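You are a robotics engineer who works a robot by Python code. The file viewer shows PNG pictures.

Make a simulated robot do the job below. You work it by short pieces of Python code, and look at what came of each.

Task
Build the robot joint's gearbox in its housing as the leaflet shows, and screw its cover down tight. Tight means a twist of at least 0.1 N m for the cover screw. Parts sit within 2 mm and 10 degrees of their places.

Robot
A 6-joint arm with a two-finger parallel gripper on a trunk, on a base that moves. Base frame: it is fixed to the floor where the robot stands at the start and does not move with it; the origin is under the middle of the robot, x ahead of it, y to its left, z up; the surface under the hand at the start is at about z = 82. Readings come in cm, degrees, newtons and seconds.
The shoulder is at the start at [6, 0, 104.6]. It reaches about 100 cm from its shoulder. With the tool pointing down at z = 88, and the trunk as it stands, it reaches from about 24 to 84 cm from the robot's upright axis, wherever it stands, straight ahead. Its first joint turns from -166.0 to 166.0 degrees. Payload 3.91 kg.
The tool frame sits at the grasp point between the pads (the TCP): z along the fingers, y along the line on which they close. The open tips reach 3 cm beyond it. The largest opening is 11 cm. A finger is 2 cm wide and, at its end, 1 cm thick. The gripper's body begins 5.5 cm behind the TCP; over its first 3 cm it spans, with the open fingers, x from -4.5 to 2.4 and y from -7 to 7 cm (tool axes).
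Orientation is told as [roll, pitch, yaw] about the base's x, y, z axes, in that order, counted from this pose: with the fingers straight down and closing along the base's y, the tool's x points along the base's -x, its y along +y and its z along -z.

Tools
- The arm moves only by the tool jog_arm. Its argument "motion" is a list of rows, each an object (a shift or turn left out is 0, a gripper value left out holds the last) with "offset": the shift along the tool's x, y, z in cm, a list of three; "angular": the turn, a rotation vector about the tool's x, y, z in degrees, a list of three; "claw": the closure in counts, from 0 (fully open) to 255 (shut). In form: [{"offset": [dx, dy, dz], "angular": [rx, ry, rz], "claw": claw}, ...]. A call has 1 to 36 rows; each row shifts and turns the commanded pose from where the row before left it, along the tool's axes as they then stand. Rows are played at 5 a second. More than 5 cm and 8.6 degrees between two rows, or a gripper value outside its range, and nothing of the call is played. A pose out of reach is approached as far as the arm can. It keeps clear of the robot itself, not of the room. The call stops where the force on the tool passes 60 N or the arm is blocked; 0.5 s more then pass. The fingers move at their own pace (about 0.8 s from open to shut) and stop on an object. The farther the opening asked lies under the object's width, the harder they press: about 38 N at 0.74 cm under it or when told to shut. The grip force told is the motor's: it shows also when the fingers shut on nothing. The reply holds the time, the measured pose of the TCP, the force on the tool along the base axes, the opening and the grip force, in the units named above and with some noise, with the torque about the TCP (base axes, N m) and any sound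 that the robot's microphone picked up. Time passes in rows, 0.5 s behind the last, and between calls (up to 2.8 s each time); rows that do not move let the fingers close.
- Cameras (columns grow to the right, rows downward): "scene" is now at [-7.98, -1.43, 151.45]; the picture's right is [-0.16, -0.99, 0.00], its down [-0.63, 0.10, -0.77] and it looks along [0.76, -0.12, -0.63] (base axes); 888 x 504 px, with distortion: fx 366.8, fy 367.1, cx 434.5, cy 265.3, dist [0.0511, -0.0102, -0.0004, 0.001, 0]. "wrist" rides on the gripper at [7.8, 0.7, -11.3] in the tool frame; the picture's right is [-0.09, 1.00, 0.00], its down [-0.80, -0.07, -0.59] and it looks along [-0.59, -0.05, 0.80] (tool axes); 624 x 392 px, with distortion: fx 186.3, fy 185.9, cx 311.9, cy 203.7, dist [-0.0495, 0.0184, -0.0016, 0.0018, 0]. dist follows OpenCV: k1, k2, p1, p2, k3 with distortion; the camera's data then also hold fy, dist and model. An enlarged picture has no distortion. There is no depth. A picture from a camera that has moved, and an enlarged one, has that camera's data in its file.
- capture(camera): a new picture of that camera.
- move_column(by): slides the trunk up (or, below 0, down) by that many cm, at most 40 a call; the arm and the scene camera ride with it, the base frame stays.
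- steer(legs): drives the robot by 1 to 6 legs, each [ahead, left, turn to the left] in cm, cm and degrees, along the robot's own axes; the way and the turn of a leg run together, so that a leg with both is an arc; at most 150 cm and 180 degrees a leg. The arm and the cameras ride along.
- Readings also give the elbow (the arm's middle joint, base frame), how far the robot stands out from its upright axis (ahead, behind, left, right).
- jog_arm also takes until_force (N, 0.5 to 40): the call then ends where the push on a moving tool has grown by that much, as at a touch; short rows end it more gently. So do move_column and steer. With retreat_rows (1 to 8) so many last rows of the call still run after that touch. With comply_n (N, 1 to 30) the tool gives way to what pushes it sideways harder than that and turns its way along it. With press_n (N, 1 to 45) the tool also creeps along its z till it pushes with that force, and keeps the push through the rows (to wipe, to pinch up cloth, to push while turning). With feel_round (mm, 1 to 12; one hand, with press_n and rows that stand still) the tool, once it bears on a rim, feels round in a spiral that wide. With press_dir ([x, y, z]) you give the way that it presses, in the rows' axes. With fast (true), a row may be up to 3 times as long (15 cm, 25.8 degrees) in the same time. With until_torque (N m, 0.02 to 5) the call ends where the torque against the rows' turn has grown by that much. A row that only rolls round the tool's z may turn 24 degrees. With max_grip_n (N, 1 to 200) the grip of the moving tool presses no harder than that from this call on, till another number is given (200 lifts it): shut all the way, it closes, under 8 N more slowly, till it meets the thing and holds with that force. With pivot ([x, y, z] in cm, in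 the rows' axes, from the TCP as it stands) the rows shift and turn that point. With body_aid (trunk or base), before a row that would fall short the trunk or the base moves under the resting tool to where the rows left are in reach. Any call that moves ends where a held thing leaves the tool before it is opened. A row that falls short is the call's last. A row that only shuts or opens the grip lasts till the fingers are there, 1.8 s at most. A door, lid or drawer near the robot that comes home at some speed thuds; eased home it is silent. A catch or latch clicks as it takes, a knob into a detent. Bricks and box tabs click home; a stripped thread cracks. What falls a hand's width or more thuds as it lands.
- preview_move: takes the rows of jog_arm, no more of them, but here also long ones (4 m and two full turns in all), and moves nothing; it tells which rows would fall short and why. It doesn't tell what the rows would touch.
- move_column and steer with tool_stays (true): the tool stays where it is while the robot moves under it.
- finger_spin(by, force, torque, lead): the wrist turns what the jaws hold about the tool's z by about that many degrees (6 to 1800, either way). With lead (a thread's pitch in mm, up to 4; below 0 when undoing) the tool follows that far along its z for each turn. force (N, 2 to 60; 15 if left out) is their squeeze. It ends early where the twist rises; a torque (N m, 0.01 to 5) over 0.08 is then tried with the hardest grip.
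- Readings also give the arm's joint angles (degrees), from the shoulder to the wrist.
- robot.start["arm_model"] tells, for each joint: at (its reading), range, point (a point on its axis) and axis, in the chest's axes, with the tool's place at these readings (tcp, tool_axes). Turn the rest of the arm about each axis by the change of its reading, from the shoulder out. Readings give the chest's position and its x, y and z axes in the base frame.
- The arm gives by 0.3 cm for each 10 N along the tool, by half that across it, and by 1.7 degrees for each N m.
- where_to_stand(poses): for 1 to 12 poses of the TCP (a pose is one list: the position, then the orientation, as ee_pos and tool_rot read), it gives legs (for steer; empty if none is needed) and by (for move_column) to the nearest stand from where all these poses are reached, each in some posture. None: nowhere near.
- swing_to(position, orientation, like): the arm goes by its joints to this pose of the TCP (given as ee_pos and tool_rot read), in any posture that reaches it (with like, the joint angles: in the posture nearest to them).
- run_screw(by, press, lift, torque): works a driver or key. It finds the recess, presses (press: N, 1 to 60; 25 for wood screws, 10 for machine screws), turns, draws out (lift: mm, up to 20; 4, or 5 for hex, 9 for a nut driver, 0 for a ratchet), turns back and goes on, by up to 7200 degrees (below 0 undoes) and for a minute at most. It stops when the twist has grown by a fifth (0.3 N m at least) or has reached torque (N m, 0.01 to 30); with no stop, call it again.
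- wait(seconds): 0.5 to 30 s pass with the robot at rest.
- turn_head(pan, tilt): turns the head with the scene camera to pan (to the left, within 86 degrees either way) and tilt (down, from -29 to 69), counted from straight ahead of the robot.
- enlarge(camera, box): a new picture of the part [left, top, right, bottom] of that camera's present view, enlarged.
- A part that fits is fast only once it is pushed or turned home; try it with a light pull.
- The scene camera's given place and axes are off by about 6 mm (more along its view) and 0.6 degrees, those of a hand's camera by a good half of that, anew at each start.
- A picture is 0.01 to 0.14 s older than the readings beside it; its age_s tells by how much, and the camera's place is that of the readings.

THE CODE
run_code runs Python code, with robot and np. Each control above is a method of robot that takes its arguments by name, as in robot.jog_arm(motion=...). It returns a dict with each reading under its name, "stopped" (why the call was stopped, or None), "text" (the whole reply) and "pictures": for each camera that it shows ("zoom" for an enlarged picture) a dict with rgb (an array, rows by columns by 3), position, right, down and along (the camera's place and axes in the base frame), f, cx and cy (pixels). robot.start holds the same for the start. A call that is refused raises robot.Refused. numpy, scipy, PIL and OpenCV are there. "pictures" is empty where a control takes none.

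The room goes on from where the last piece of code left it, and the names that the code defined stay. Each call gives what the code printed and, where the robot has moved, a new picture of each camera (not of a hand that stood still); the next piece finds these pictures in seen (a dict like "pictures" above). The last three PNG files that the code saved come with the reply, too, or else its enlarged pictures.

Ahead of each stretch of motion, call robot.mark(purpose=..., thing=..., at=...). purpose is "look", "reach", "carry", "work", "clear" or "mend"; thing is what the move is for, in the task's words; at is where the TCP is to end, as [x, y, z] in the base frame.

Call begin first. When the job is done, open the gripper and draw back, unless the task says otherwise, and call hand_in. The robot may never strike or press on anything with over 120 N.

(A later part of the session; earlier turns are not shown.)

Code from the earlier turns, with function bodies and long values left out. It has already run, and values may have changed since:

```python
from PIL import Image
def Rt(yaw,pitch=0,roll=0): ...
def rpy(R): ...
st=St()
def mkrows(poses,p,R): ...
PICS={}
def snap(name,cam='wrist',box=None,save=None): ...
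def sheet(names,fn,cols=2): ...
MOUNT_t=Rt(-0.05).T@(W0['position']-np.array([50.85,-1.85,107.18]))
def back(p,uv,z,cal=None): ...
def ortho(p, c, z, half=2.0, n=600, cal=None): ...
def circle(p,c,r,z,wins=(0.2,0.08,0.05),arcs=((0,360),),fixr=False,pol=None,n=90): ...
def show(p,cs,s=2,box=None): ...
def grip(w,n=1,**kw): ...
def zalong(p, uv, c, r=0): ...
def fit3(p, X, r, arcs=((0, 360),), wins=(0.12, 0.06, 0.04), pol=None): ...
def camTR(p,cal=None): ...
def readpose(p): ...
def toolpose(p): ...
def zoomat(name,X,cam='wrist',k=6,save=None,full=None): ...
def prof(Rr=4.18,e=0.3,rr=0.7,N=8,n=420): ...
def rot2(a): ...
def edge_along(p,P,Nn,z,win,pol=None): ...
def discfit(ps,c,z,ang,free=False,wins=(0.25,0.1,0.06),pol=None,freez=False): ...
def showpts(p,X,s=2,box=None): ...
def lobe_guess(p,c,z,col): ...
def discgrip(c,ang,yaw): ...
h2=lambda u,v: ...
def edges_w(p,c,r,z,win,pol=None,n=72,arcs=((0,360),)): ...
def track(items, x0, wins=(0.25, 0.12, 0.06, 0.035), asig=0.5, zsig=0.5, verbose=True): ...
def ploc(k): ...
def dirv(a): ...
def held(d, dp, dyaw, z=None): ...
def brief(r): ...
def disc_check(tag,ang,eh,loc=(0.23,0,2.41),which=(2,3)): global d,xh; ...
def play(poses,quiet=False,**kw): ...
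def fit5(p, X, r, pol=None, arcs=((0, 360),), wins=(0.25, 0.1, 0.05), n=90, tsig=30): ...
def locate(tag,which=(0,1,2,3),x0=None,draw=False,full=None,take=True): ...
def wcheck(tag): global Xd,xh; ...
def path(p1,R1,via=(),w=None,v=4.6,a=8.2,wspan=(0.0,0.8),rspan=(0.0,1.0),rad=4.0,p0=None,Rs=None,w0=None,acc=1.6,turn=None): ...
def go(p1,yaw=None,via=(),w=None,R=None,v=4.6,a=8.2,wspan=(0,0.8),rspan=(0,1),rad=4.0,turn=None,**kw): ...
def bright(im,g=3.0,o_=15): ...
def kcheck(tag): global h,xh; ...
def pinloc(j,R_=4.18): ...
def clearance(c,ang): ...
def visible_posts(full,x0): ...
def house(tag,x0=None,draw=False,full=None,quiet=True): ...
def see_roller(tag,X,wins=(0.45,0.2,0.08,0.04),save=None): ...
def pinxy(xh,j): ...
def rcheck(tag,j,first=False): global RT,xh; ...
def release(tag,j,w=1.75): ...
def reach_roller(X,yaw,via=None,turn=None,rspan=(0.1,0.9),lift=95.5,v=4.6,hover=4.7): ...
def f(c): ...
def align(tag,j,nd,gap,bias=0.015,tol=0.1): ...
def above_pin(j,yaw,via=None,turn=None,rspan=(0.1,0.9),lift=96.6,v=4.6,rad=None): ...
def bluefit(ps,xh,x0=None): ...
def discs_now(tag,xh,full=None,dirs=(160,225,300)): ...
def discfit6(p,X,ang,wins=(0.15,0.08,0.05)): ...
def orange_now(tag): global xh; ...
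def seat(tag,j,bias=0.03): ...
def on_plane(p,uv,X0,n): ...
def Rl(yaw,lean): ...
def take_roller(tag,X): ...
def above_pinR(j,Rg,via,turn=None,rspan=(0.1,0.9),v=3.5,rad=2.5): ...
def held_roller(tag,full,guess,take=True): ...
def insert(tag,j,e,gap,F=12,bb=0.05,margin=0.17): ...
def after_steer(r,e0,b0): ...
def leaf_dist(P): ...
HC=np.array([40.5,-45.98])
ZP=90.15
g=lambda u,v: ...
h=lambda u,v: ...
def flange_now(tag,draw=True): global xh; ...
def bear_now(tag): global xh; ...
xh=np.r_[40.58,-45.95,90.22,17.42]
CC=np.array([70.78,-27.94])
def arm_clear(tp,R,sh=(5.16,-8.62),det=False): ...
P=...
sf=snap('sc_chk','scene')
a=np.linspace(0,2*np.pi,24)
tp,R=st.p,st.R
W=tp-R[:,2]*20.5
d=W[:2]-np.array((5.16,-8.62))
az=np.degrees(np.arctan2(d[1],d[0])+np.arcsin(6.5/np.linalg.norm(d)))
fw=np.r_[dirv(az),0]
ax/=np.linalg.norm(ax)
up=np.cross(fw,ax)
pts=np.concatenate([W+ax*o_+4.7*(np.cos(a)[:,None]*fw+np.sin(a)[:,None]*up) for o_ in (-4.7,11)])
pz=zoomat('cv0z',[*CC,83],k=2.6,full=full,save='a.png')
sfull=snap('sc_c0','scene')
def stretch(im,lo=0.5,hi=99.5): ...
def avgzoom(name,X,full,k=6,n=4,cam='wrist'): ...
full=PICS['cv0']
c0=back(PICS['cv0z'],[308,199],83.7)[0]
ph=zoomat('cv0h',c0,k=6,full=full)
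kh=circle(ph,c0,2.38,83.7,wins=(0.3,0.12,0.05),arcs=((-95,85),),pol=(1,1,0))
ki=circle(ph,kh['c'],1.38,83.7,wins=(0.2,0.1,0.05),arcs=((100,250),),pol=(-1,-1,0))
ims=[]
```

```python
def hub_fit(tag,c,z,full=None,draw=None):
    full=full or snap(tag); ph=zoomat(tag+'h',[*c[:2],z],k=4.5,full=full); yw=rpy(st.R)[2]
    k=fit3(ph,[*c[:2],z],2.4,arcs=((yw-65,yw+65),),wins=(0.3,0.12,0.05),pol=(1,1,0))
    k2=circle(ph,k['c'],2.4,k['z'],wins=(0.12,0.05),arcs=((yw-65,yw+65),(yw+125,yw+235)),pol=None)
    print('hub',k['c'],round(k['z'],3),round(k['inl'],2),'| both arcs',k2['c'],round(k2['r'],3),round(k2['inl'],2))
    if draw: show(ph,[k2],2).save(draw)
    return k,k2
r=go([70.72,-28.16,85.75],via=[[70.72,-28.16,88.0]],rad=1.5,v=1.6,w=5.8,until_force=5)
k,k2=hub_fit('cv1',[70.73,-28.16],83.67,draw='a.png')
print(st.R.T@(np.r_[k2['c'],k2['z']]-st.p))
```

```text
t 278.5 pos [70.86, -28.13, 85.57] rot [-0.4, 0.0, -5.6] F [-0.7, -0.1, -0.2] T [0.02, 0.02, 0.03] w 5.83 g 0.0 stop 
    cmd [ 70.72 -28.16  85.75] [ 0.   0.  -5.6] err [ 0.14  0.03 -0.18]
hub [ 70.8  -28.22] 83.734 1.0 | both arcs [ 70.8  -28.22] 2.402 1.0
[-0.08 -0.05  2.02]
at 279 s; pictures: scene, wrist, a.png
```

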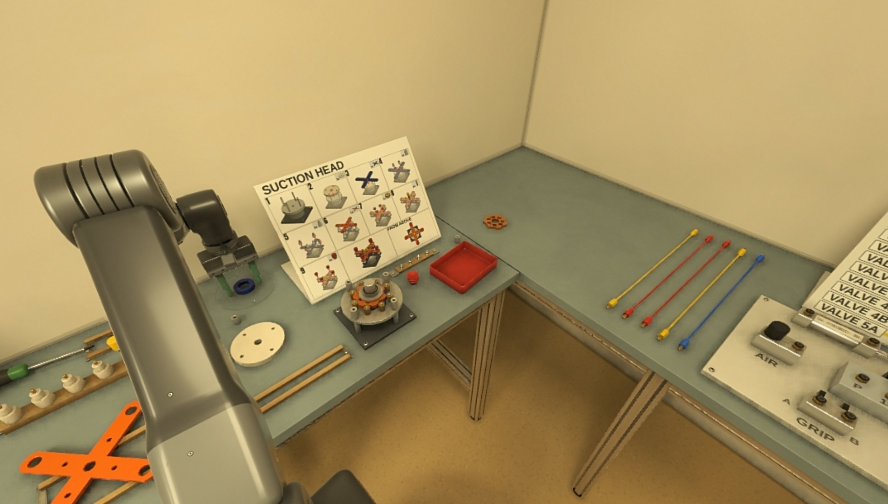

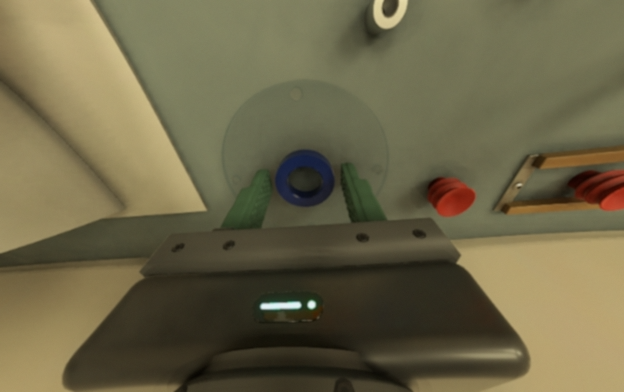

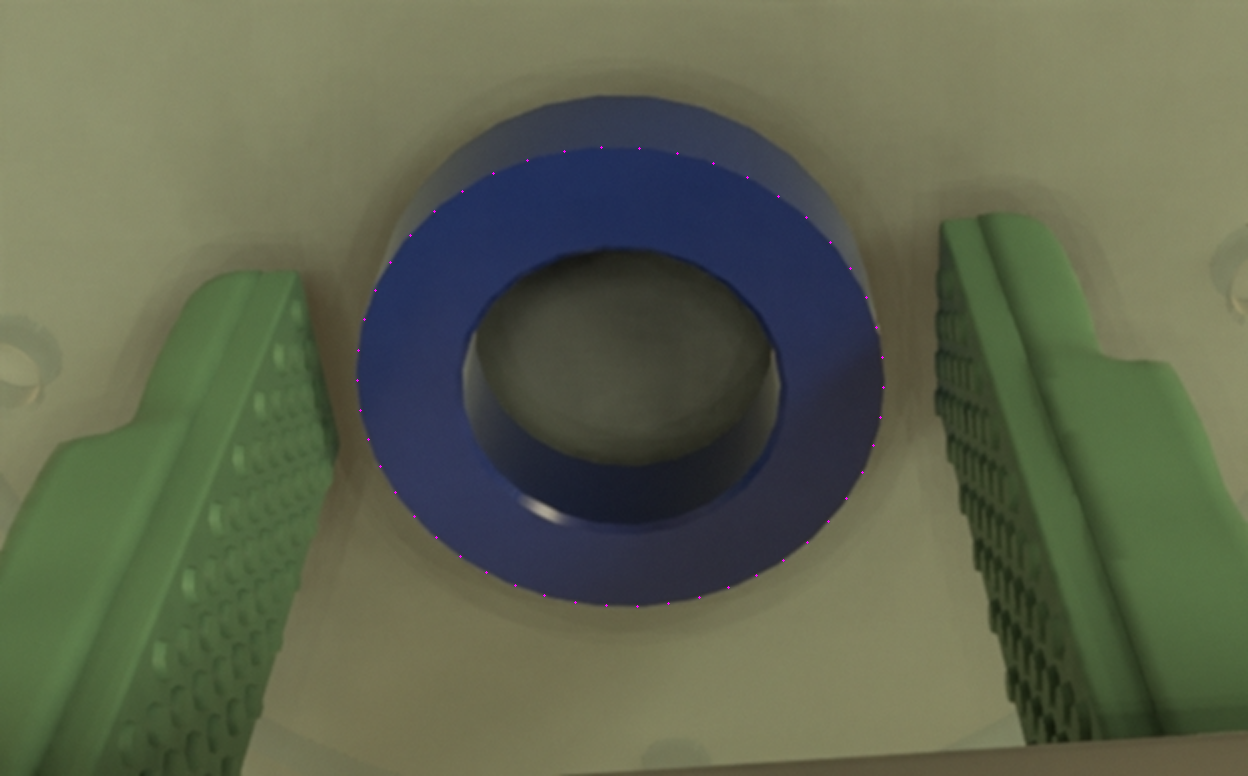

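```python
r=grip(0.0,max_grip_n=25)
full=snap('cv2')
k,k2=hub_fit('cv2',[70.8,-28.17],83.73,full=full)
HUBt=st.R.T@(np.r_[k2['c'],k2['z']]-st.p); print(HUBt)
zt=k2['z']-1.25
ims=[];HP=[]
for j in (1,2,3):
    X=np.r_[k2['c']+6.24*dirv(-5.6+90*j),zt-0.08]
    p=avgzoom('cv2_H%d'%j,X,full); ims.append(stretch(ortho(p,X,zt-0.08,0.9,450)))
    yw=-5.6
    kk=circle(p,X,0.36,zt-0.08,wins=(0.1,0.05,0.03),pol=(-1,-0.6,0),fixr=False); d=kk['c']-k2['c']
    print(j,kk['c'],round(kk['r'],3),kk['inl'],np.linalg.norm(d),np.degrees(np.arctan2(d[1],d[0]))%90)
    HP.append(kk)
sheet(ims+[stretch(show(kk['p'],[kk],3,(237,121,387,271))) for kk in HP],'a.png',3)
```

```text
t 279.5 pos [70.91, -28.16, 85.58] rot [-0.2, 0.2, -5.5] F [0.4, -1.1, 1.5] T [-0.19, -0.02, -0.01] w 4.73 g 22.1 stop 
    mean force: [-0.17, -0.29, 0.25]
    cmd [ 70.72 -28.16  85.75] [ 0.   0.  -5.6] err [ 0.19  0.   -0.17]
hub [ 70.73 -28.19] 83.706 1.0 | both arcs [ 70.72 -28.19] 2.409 1.0
[-0.01 -0.03  2.04]
1 [ 71.39 -21.94] 0.37 0.6444444444444445 6.281942787083302 83.9324941467816
2 [ 64.48 -27.53] 0.425 1.0 6.279117900864338 84.01970653243706
3 [ 70.15 -34.42] 0.405 0.6888888888888889 6.2592895071344605 84.79165677740046
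at 280 s; pictures: scene, wrist, a.png
```

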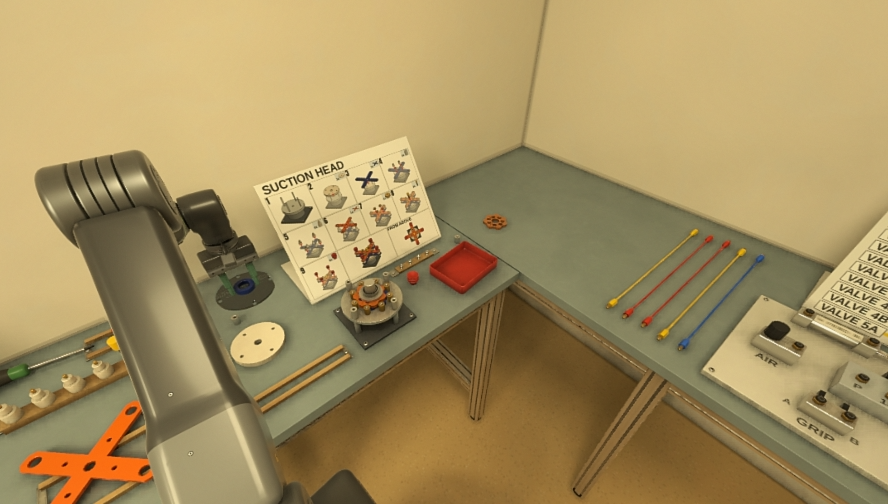

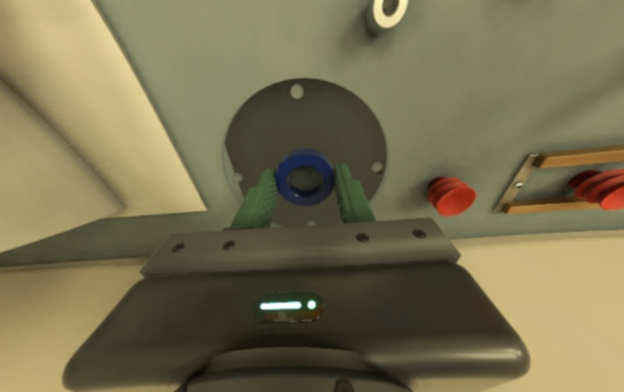

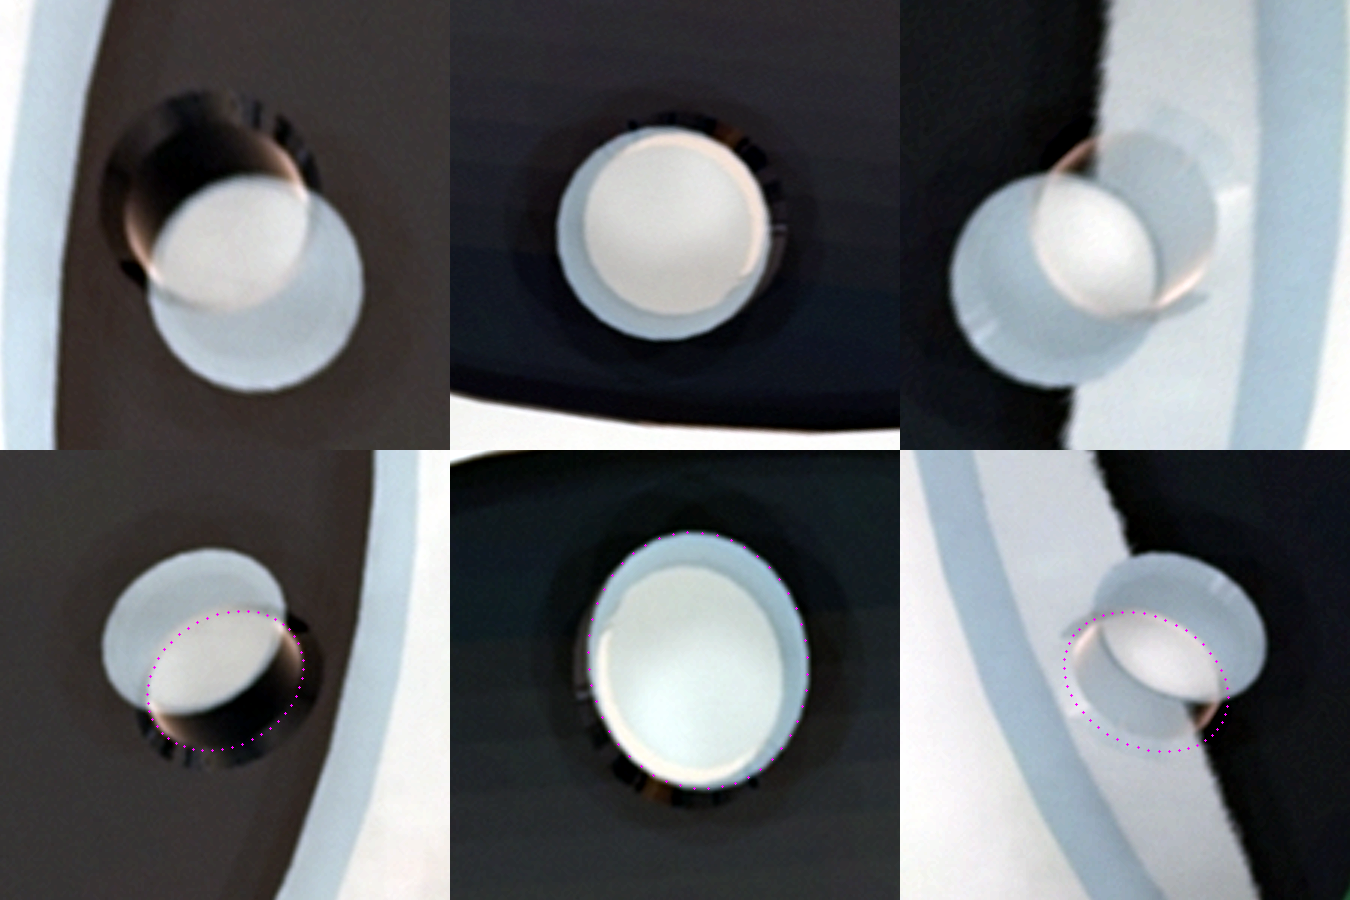

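```python
items=[(PICS['cv2_H1'],6.24*dirv(90),0,0.44,(-1,-1,-1),((130,330),)),(PICS['cv2_H2'],6.24*dirv(180),0,0.44,(-1,-1,-1)),(PICS['cv2_H3'],6.24*dirv(270),0,0.44,(-1,-1,-1),((30,170),))]
xc=track(items,np.r_[70.72,-28.19,82.0,-5.6],(0.2,0.1,0.05,0.035),asig=5,zsig=5)
CVt=st.R.T@(xc[:3]-st.p); CVa=xc[3]-rpy(st.R)[2]; print(CVt,CVa)
sheet([stretch(show(it[0],[(*(xc[:2]+rot2(xc[3])@it[1]),xc[2],0.44)],3,(237,121,387,271))) for it in items],'a.png',3)
```

```text
fit [70.725, -28.179, 81.921, -5.627] inl [1.0, 1.0, 0.82]
[-0.01 -0.02  3.83] -0.026688897088405383
at 280 s; pictures: a.png
```

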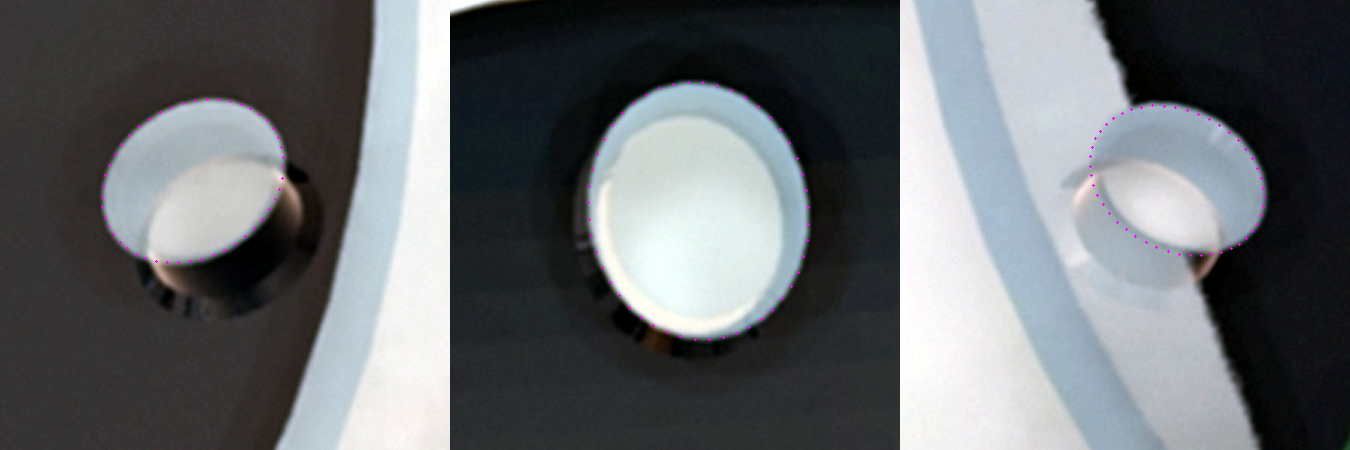

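```python
P=path([40.55,-45.85,97.65],Rt(17.47),via=[[70.72,-27.8,92.5],[60,-25.0,99.5],[45,-31,101.8],[40.55,-45.85,101.8]],rad=4.0,rspan=(0.35,0.85))
a=np.linspace(0,2*np.pi,36)
print(min(min(arm_clear(q,Q)[:3]) for q,Q,w in P), min(leaf_dist(q+np.c_[7*np.cos(a),7*np.sin(a),-3.6+0*a]) for q,Q,w in P))
robot.mark(purpose='carry',thing='cover',at=[40.55,-45.9,94.05])
r=play(P)
def cover_now(tag,draw=True):
    global xh
    full=snap(tag); xh=house(tag,x0=xh,full=full,draw='a.png' if draw else False)
    hc=st.p+st.R@HUBt
    k,k2=hub_fit(tag,hc,hc[2],full=full)
    cc=st.p+st.R@CVt
    print('hub in tool',st.R.T@(np.r_[k2['c'],k2['z']]-st.p),'| housing minus cover',xh[:2]-cc[:2],'angle',round(xh[3]-rpy(st.R)[2]-CVa,2),'gap over posts',round(cc[2]-xh[2],2))
    zoomat(tag+'w',cc,k=2.6,full=full,save='b.png')
    return xh[:2]-cc[:2]
xh=np.r_[40.5,-45.8,90.35,17.45]
e=cover_now('cv3')
```

```text
4.0 4.5326690153884295
t 282.8 pos [40.76, -45.94, 97.57] rot [0.1, 0.0, 17.6] F [0.4, 0.1, -1.5] T [-0.03, -0.02, 0.01] w 4.73 g 22.1 stop 
    cmd [ 40.55 -45.85  97.65] [ 0.    0.   17.47] err [ 0.21 -0.09 -0.08]
(1, 2, 3) fit [40.486, -45.904, 90.318, 17.426] inl [1.0, 1.0, 0.81, 0.92, 1.0, 1.0]
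hub [ 40.58 -45.87] 95.604 0.97 | both arcs [ 40.57 -45.88] 2.41 0.98
hub in tool [-0.01 -0.03  2.05] | housing minus cover [-0.08 -0.04] angle -0.02 gap over posts 3.5
at 283 s; pictures: scene, wrist, a.png, b.png
```

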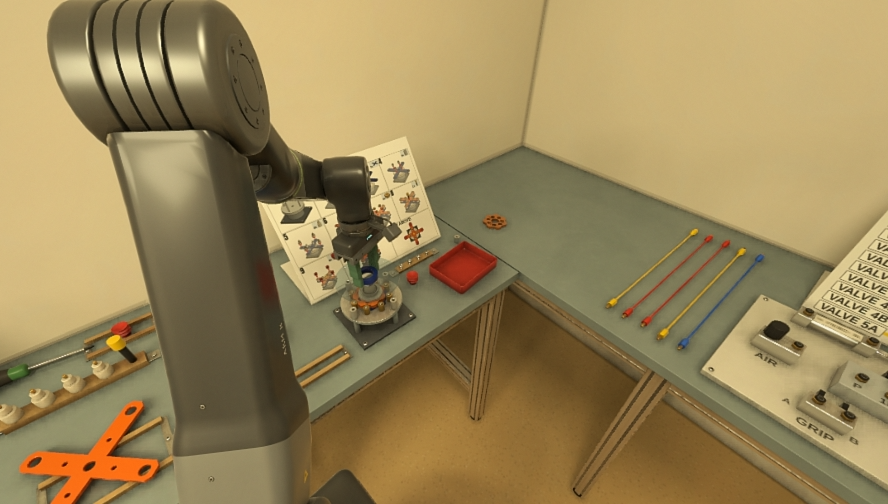

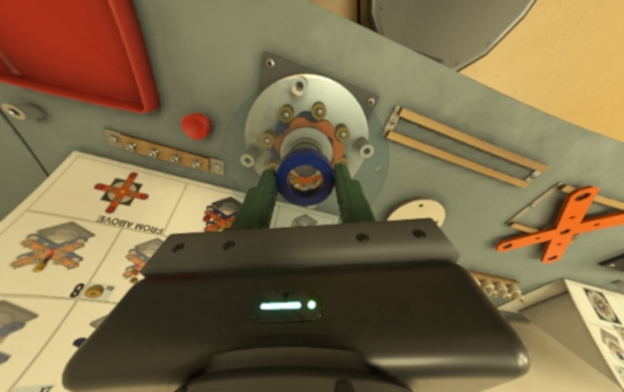

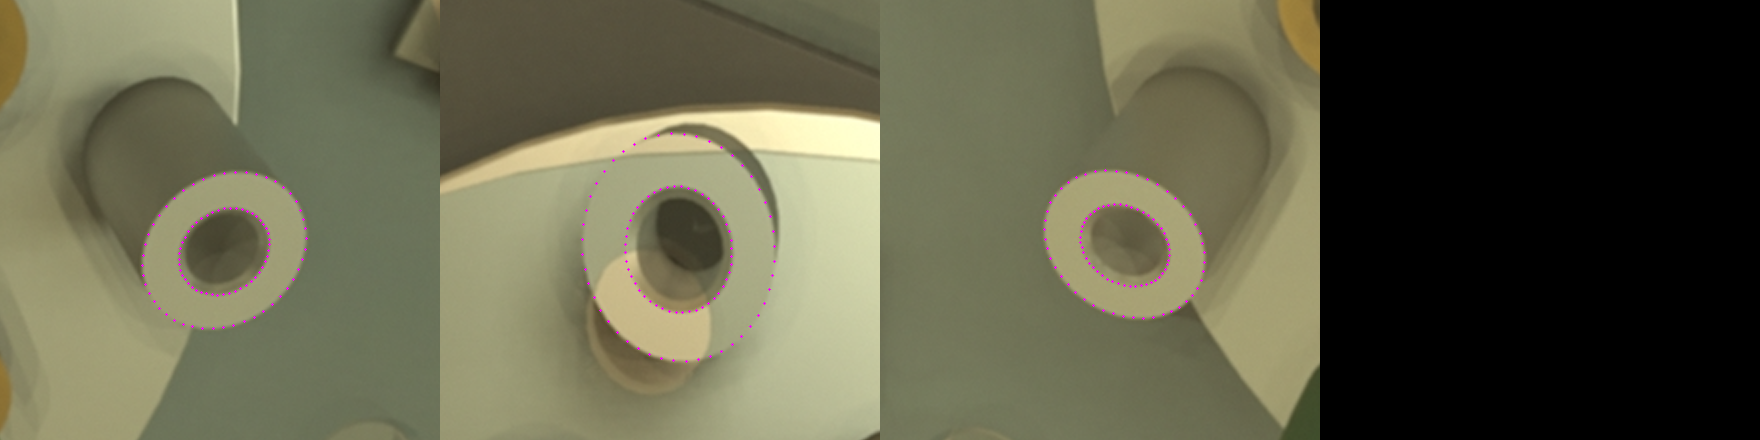

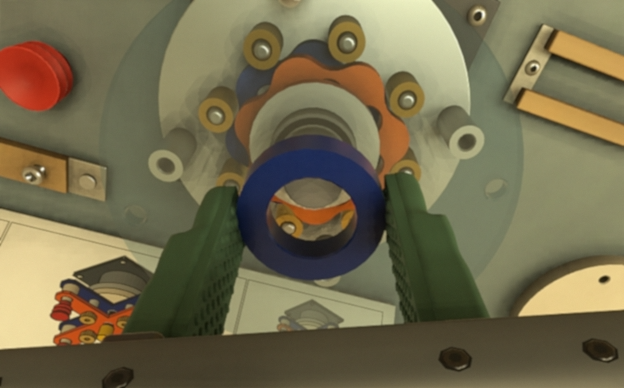

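```python
p0=st.p.copy()
r=go(p0+[-0.05,-0.03,-2.75],via=[p0+[-0.05,-0.03,-0.6]],rad=0.2,v=0.5,until_force=6)
e=cover_now('cv4')
```

```text
t 284.6 pos [40.56, -45.89, 94.8] rot [0.1, 0.0, 17.6] F [-0.1, 0.3, -1.7] T [-0.02, 0.0, 0.02] w 4.73 g 22.0 stop 
    cmd [ 40.5  -45.88  94.9 ] [ 0.    0.   17.47] err [ 0.06 -0.01 -0.1 ]
(1, 2, 3) fit [40.479, -45.961, 90.352, 17.461] inl [1.0, 0.93, 0.83, 0.89, 1.0, 0.99]
hub [ 40.52 -45.9 ] 92.858 1.0 | both arcs [ 40.51 -45.9 ] 2.408 1.0
hub in tool [-0.01 -0.03  2.04] | housing minus cover [-0.03 -0.06] angle 0.02 gap over posts 0.72
at 285 s; pictures: scene, wrist, a.png, b.png
```

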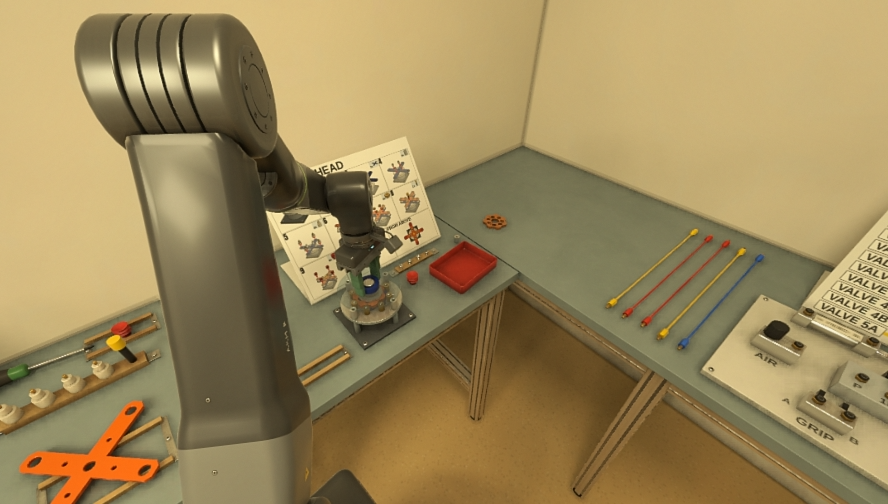

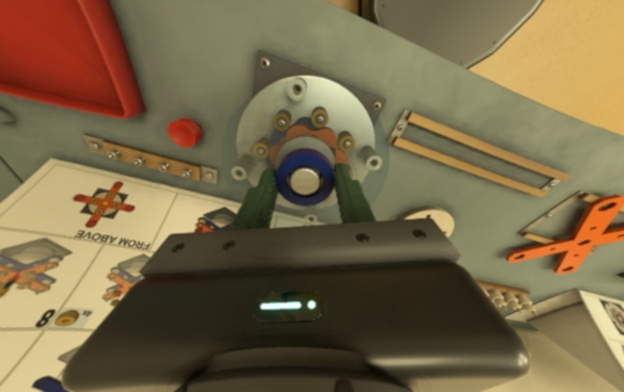

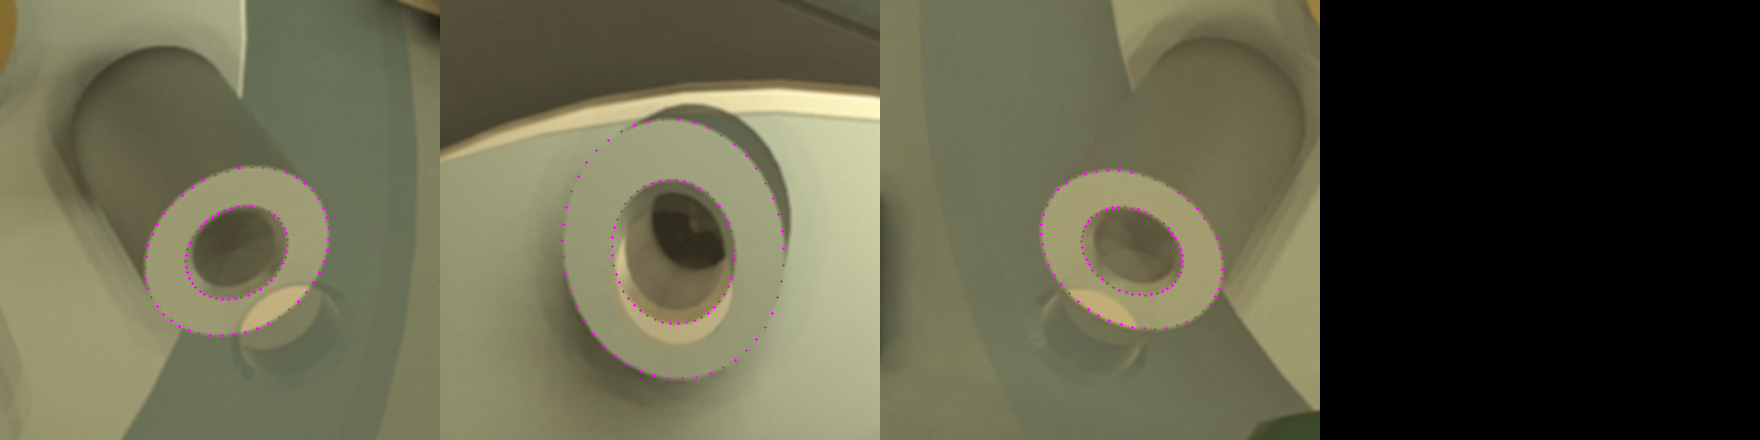

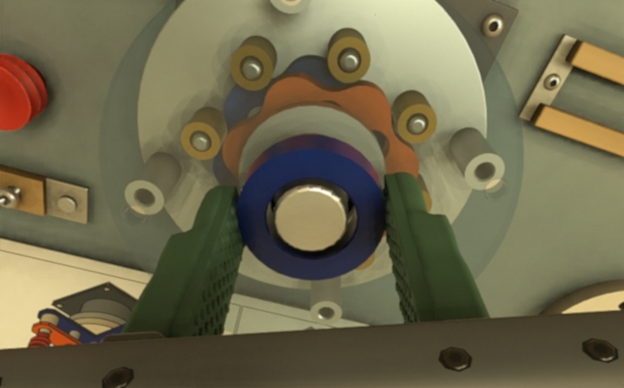

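```python
p0=st.p.copy()
r=go(p0+[-0.02,-0.05,-1.05],via=[p0+[-0.02,-0.05,-0.25]],rad=0.1,v=0.2,until_force=8)
e=cover_now('cv5')
```

```text
t 286.6 pos [40.72, -46.05, 94.12] rot [-0.1, 0.0, 17.6] F [0.0, -0.4, -0.8] T [0.01, -0.1, -0.01] w 4.73 g 22.0 stop stopped in row 6: the force on the tool changed by as much as was asked; the commanded pose now lies on the row's line, as far along as the tool got
    cmd [ 40.48 -45.93  94.12] [ 0.    0.   17.47] err [ 0.24 -0.12  0.  ]
(1, 2, 3) fit [40.39, -45.839, 90.286, 17.453] inl [0.31, 0.31, 0.76, 0.89, 1.0, 0.99]
hub [ 40.51 -45.95] 92.079 1.0 | both arcs [ 40.5  -45.95] 2.408 1.0
hub in tool [-0.01 -0.03  2.04] | housing minus cover [-0.1   0.11] angle 0.01 gap over posts 0.01
at 287 s; pictures: scene, wrist, a.png, b.png
```

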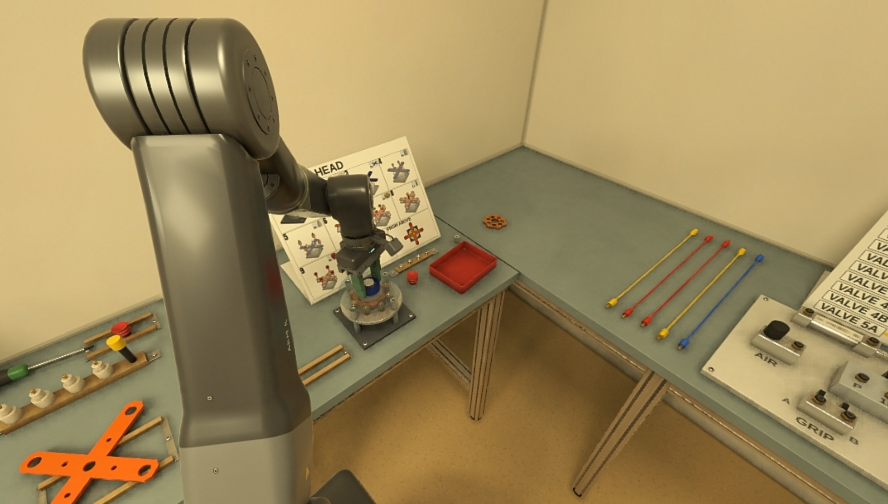

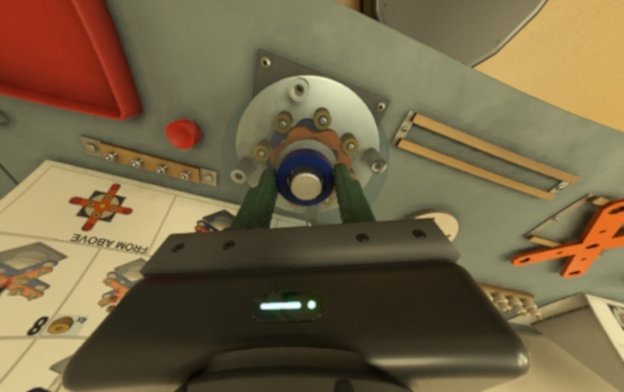

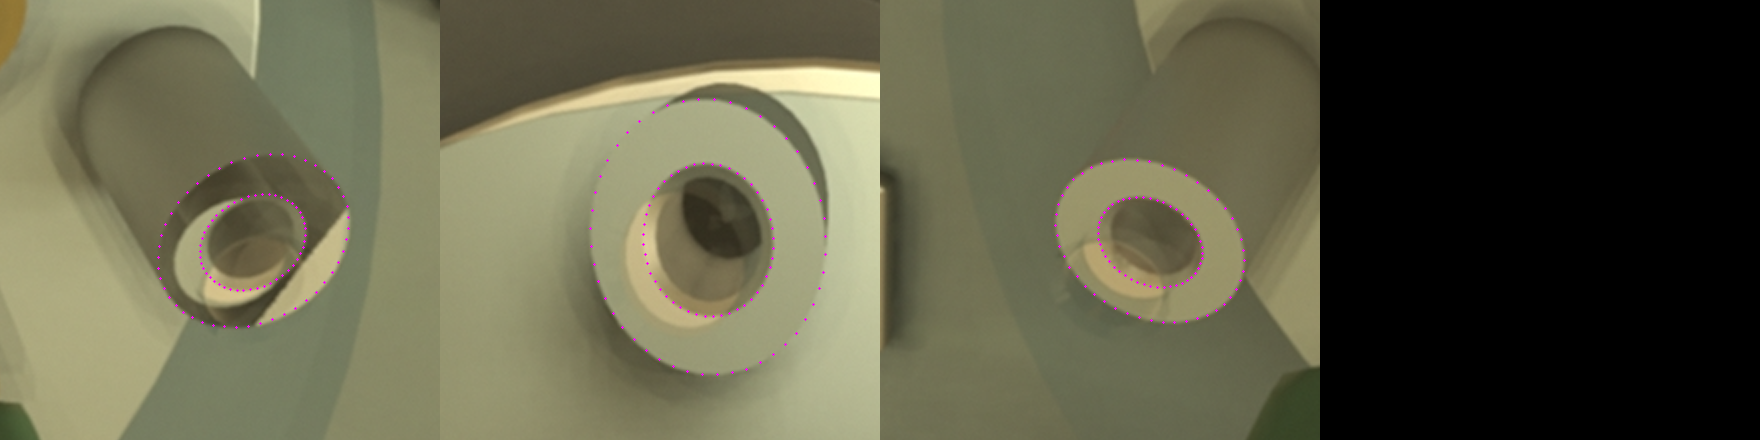

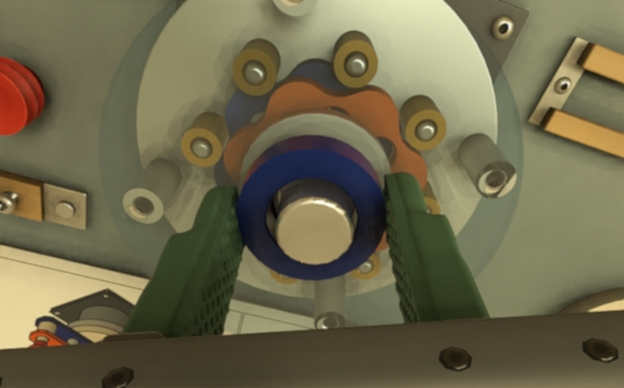

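```python
robot.mark(purpose='work',thing='cover',at=[40.4,-45.84,94.12])
r=go(st.p+[-0.07,0.08,0.0],v=0.2)
e=cover_now('cv6')
```

```text
t 287.2 pos [40.58, -46.0, 94.2] rot [0.0, 0.0, 17.7] F [-0.5, -0.8, 0.0] T [0.02, -0.03, -0.03] w 4.73 g 22.1 stop 
    cmd [ 40.41 -45.85  94.12] [ 0.    0.   17.47] err [ 0.17 -0.15  0.08]
(1, 2, 3) fit [40.414, -45.835, 90.198, 16.973] inl [1.0, 0.79, 0.36, 0.47, 0.42, 0.44]
hub [ 40.43 -45.87] 92.087 1.0 | both arcs [ 40.42 -45.87] 2.406 1.0
hub in tool [-0.01 -0.03  2.03] | housing minus cover [-0.01  0.03] angle -0.47 gap over posts 0.09
at 287 s; pictures: scene, wrist, a.png, b.png
```

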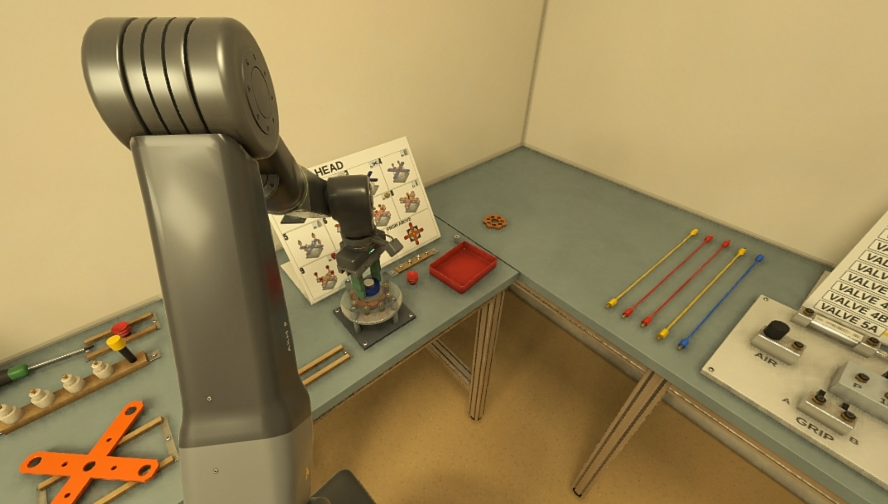

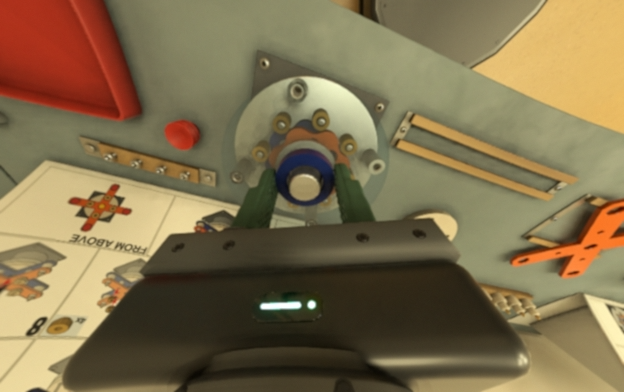

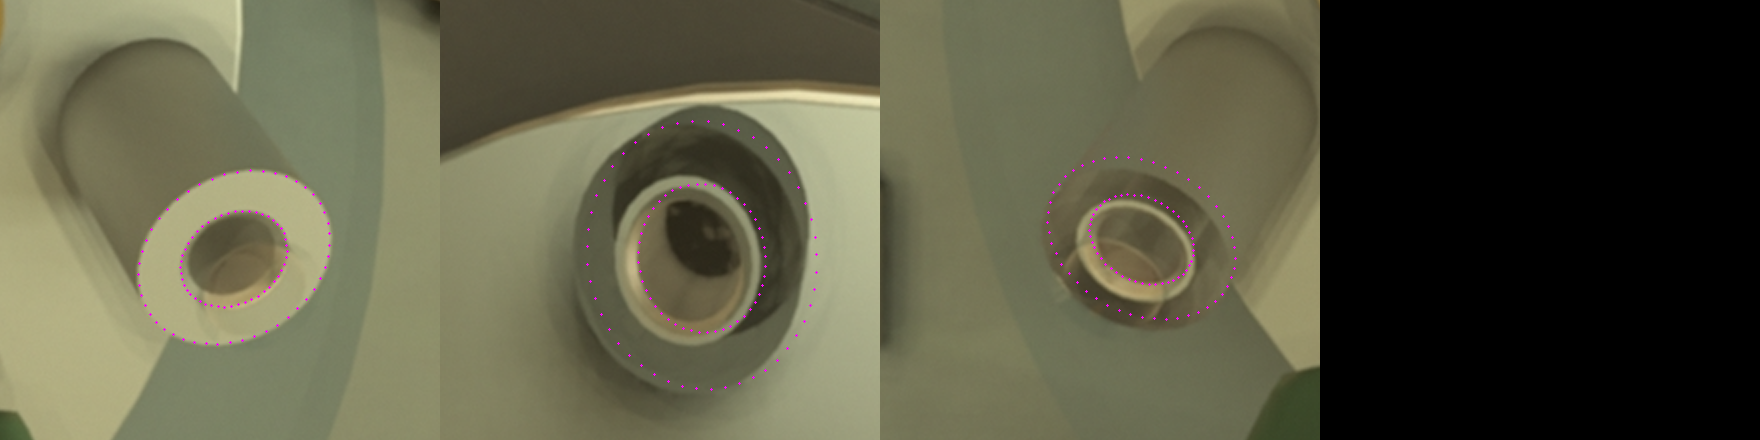

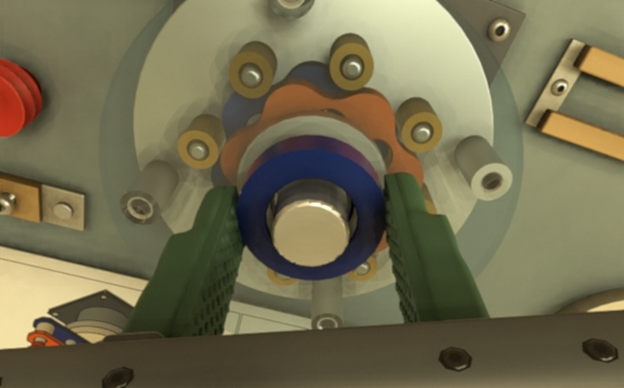

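```python
ims=[]
cc=st.p+st.R@CVt
for j in (1,2,3):
    X=cc[:2]+6.24*dirv(17.44+90*j); p=PICS['cv6_P%d'%j]
    ims.append(stretch(ortho(p,X,cc[2],0.9,540)))
    if j>1:
        a_=circle(p,X,0.44,cc[2],wins=(0.06,0.035,0.03),pol=(-1,-1,-1)); b_=circle(p,X,0.385,cc[2],wins=(0.06,0.035,0.03),pol=(1,1,1))
        print(j,'cover hole',a_['c']-X,a_['r'],a_['inl'],'post hole',b_['c']-X,b_['r'],b_['inl'])
    else:
        a_=circle(p,X,0.70,cc[2],wins=(0.15,0.06,0.03),pol=(-1,-1,-1)); print(j,'post',a_['c']-X,a_['r'],a_['inl'])
sheet(ims,'a.png',3)
```

```text
1 post [0.01 0.  ] 0.704849811726606 1.0
2 cover hole [ 0. -0.] 0.44185705654353885 1.0 post hole [ 0.01 -0.  ] 0.3902412134500558 0.9666666666666667
3 cover hole [-0. -0.] 0.4408365996925097 1.0 post hole [-0.01  0.  ] 0.3808720563862087 0.8666666666666667
at 287 s; pictures: a.png
```

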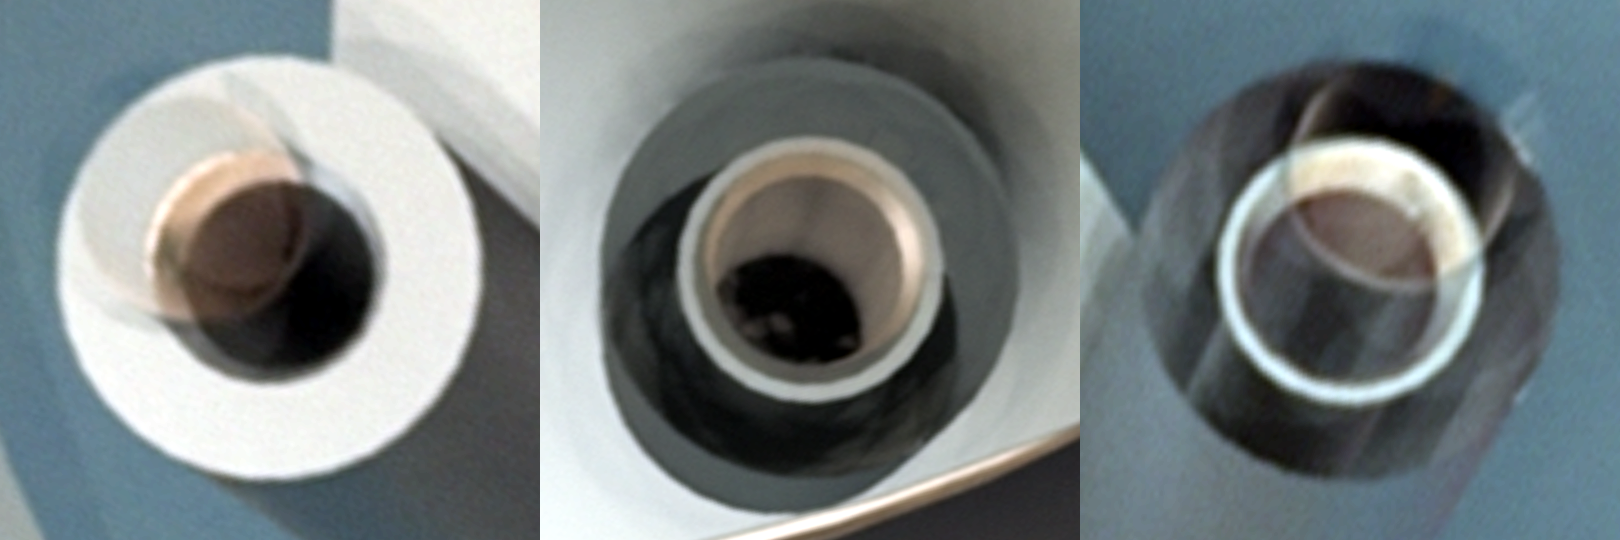

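```python
XH_COVER=np.r_[cc[:2],cc[2],17.44]; print(XH_COVER, st.r['ee_pos'])
full=PICS['cv6']
SC0=np.array([(48.25,-61.0),(47.97,-64.0),(47.74,-66.9),(47.48,-69.85)])
pa=avgzoom('sw_a',[48.1,-62.5,83],full,k=8,n=2); pb=avgzoom('sw_b',[47.6,-68.4,83],full,k=8,n=2)
sf=snap('sc_s','scene'); pc_=avgzoom('sw_s',[48.1,-62.5,83],sf,k=20,n=2,cam='scene')
sheet([show(pa,[(*s,83.4,0.5) for s in SC0],2),show(pb,[(*s,83.4,0.5) for s in SC0],2)],'a.png',1)
show(pc_,[(*s,83.4,0.5) for s in SC0],1.5).save('b.png')
```

```text
[ 40.42 -45.87  90.29  17.44] [40.58, -46.0, 94.2]
at 287 s; pictures: a.png, b.png
```

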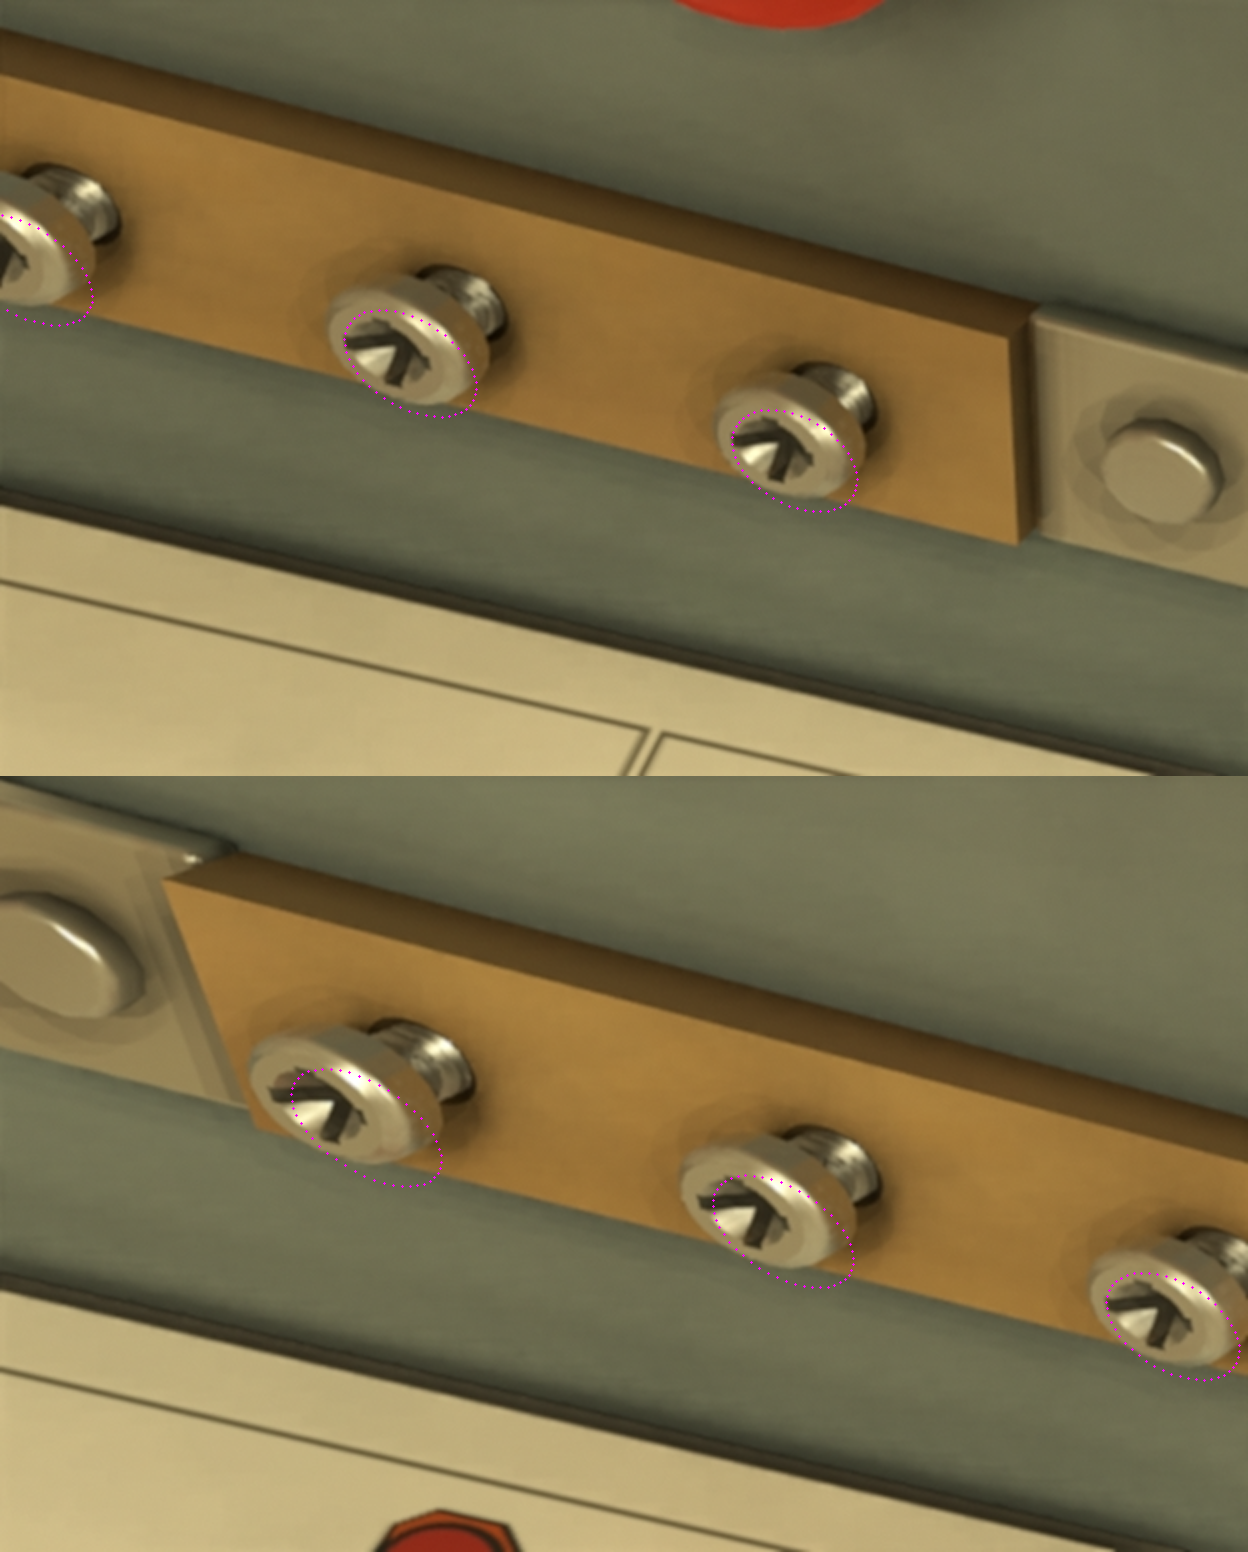

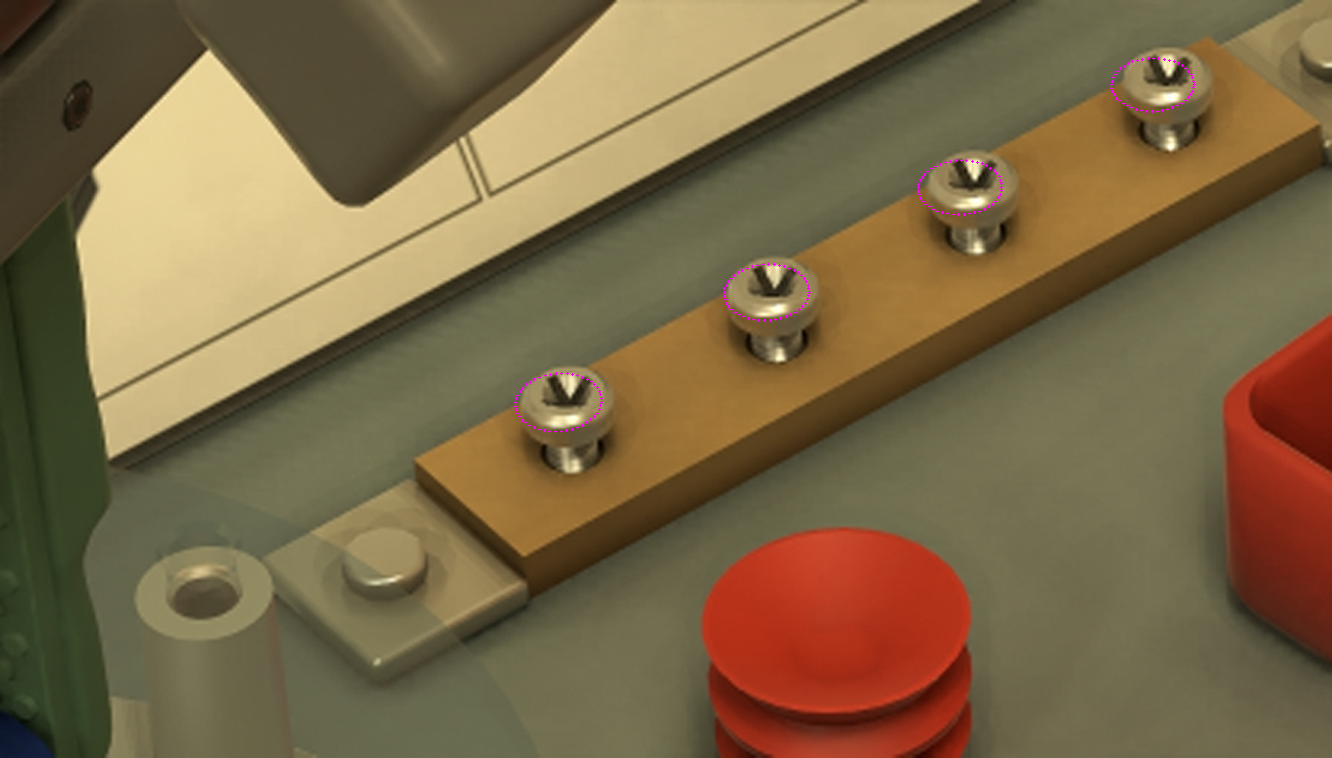

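```python
robot.mark(purpose='clear',thing='cover',at=[40.41,-45.85,98.5])
r=play([(st.p.copy(),st.R.copy(),5.8)]*2,max_grip_n=200)
P=path([48.15,-61.0,88.2],Rt(-5),via=[[40.41,-45.85,99.0],[47.0,-59.0,98.0],[48.15,-61.0,93]],w=2.0,wspan=(0.3,0.8),rspan=(0.2,0.8),rad=3.0,v=4.0)
print([ (np.round(q,1).tolist(),round(w,1)) for q,Q,w in P], min(min(arm_clear(q,Q)[:3]) for q,Q,w in P))
robot.mark(purpose='reach',thing='cover screw',at=[48.15,-61.0,86.2])
r=play(P)
full=snap('s1_0'); pz=avgzoom('s1_0z',[48.15,-61.0,83.3],full,k=10,n=2)
show(pz,[(48.15,-61.0,83.55,0.58)],2).save('a.png')
sf=snap('sc_s','scene'); zoomat('sc_cv',[*HC,ZP],'scene',k=10,full=sf,save='b.png');
```

```text
t 288.1 pos [40.59, -46.01, 94.22] rot [0.1, 0.1, 17.7] F [0.1, 0.6, 0.2] T [0.02, -0.01, 0.02] w 5.79 g 0.1 stop 
    mean force: [-0.07, -0.05, -0.04]
    cmd [ 40.41 -45.85  94.12] [ 0.    0.   17.47] err [ 0.18 -0.16  0.1 ]
[([40.4, -45.8, 95.3], 5.8), ([40.5, -46.1, 97.6], 5.8), ([41.9, -48.9, 98.8], 5.8), ([43.5, -52.0, 98.5], 5.2), ([45.1, -55.1, 98.3], 4.3), ([46.6, -58.2, 97.7], 3.3), ([47.7, -60.2, 95.1], 2.4), ([48.1, -60.9, 91.7], 2.0), ([48.2, -61.0, 89.4], 2.0), ([48.2, -61.0, 88.2], 2.0)] 6.0
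t 290.6 pos [48.45, -61.11, 88.3] rot [0.1, -0.2, -5.0] F [-0.1, 0.0, -0.1] T [0.03, 0.02, 0.02] w 1.98 g 0.0 stop 
    cmd [ 48.15 -61.    88.2 ] [ 0.  0. -5.] err [ 0.3  -0.11  0.1 ]
at 291 s; pictures: scene, wrist, a.png, b.png
```

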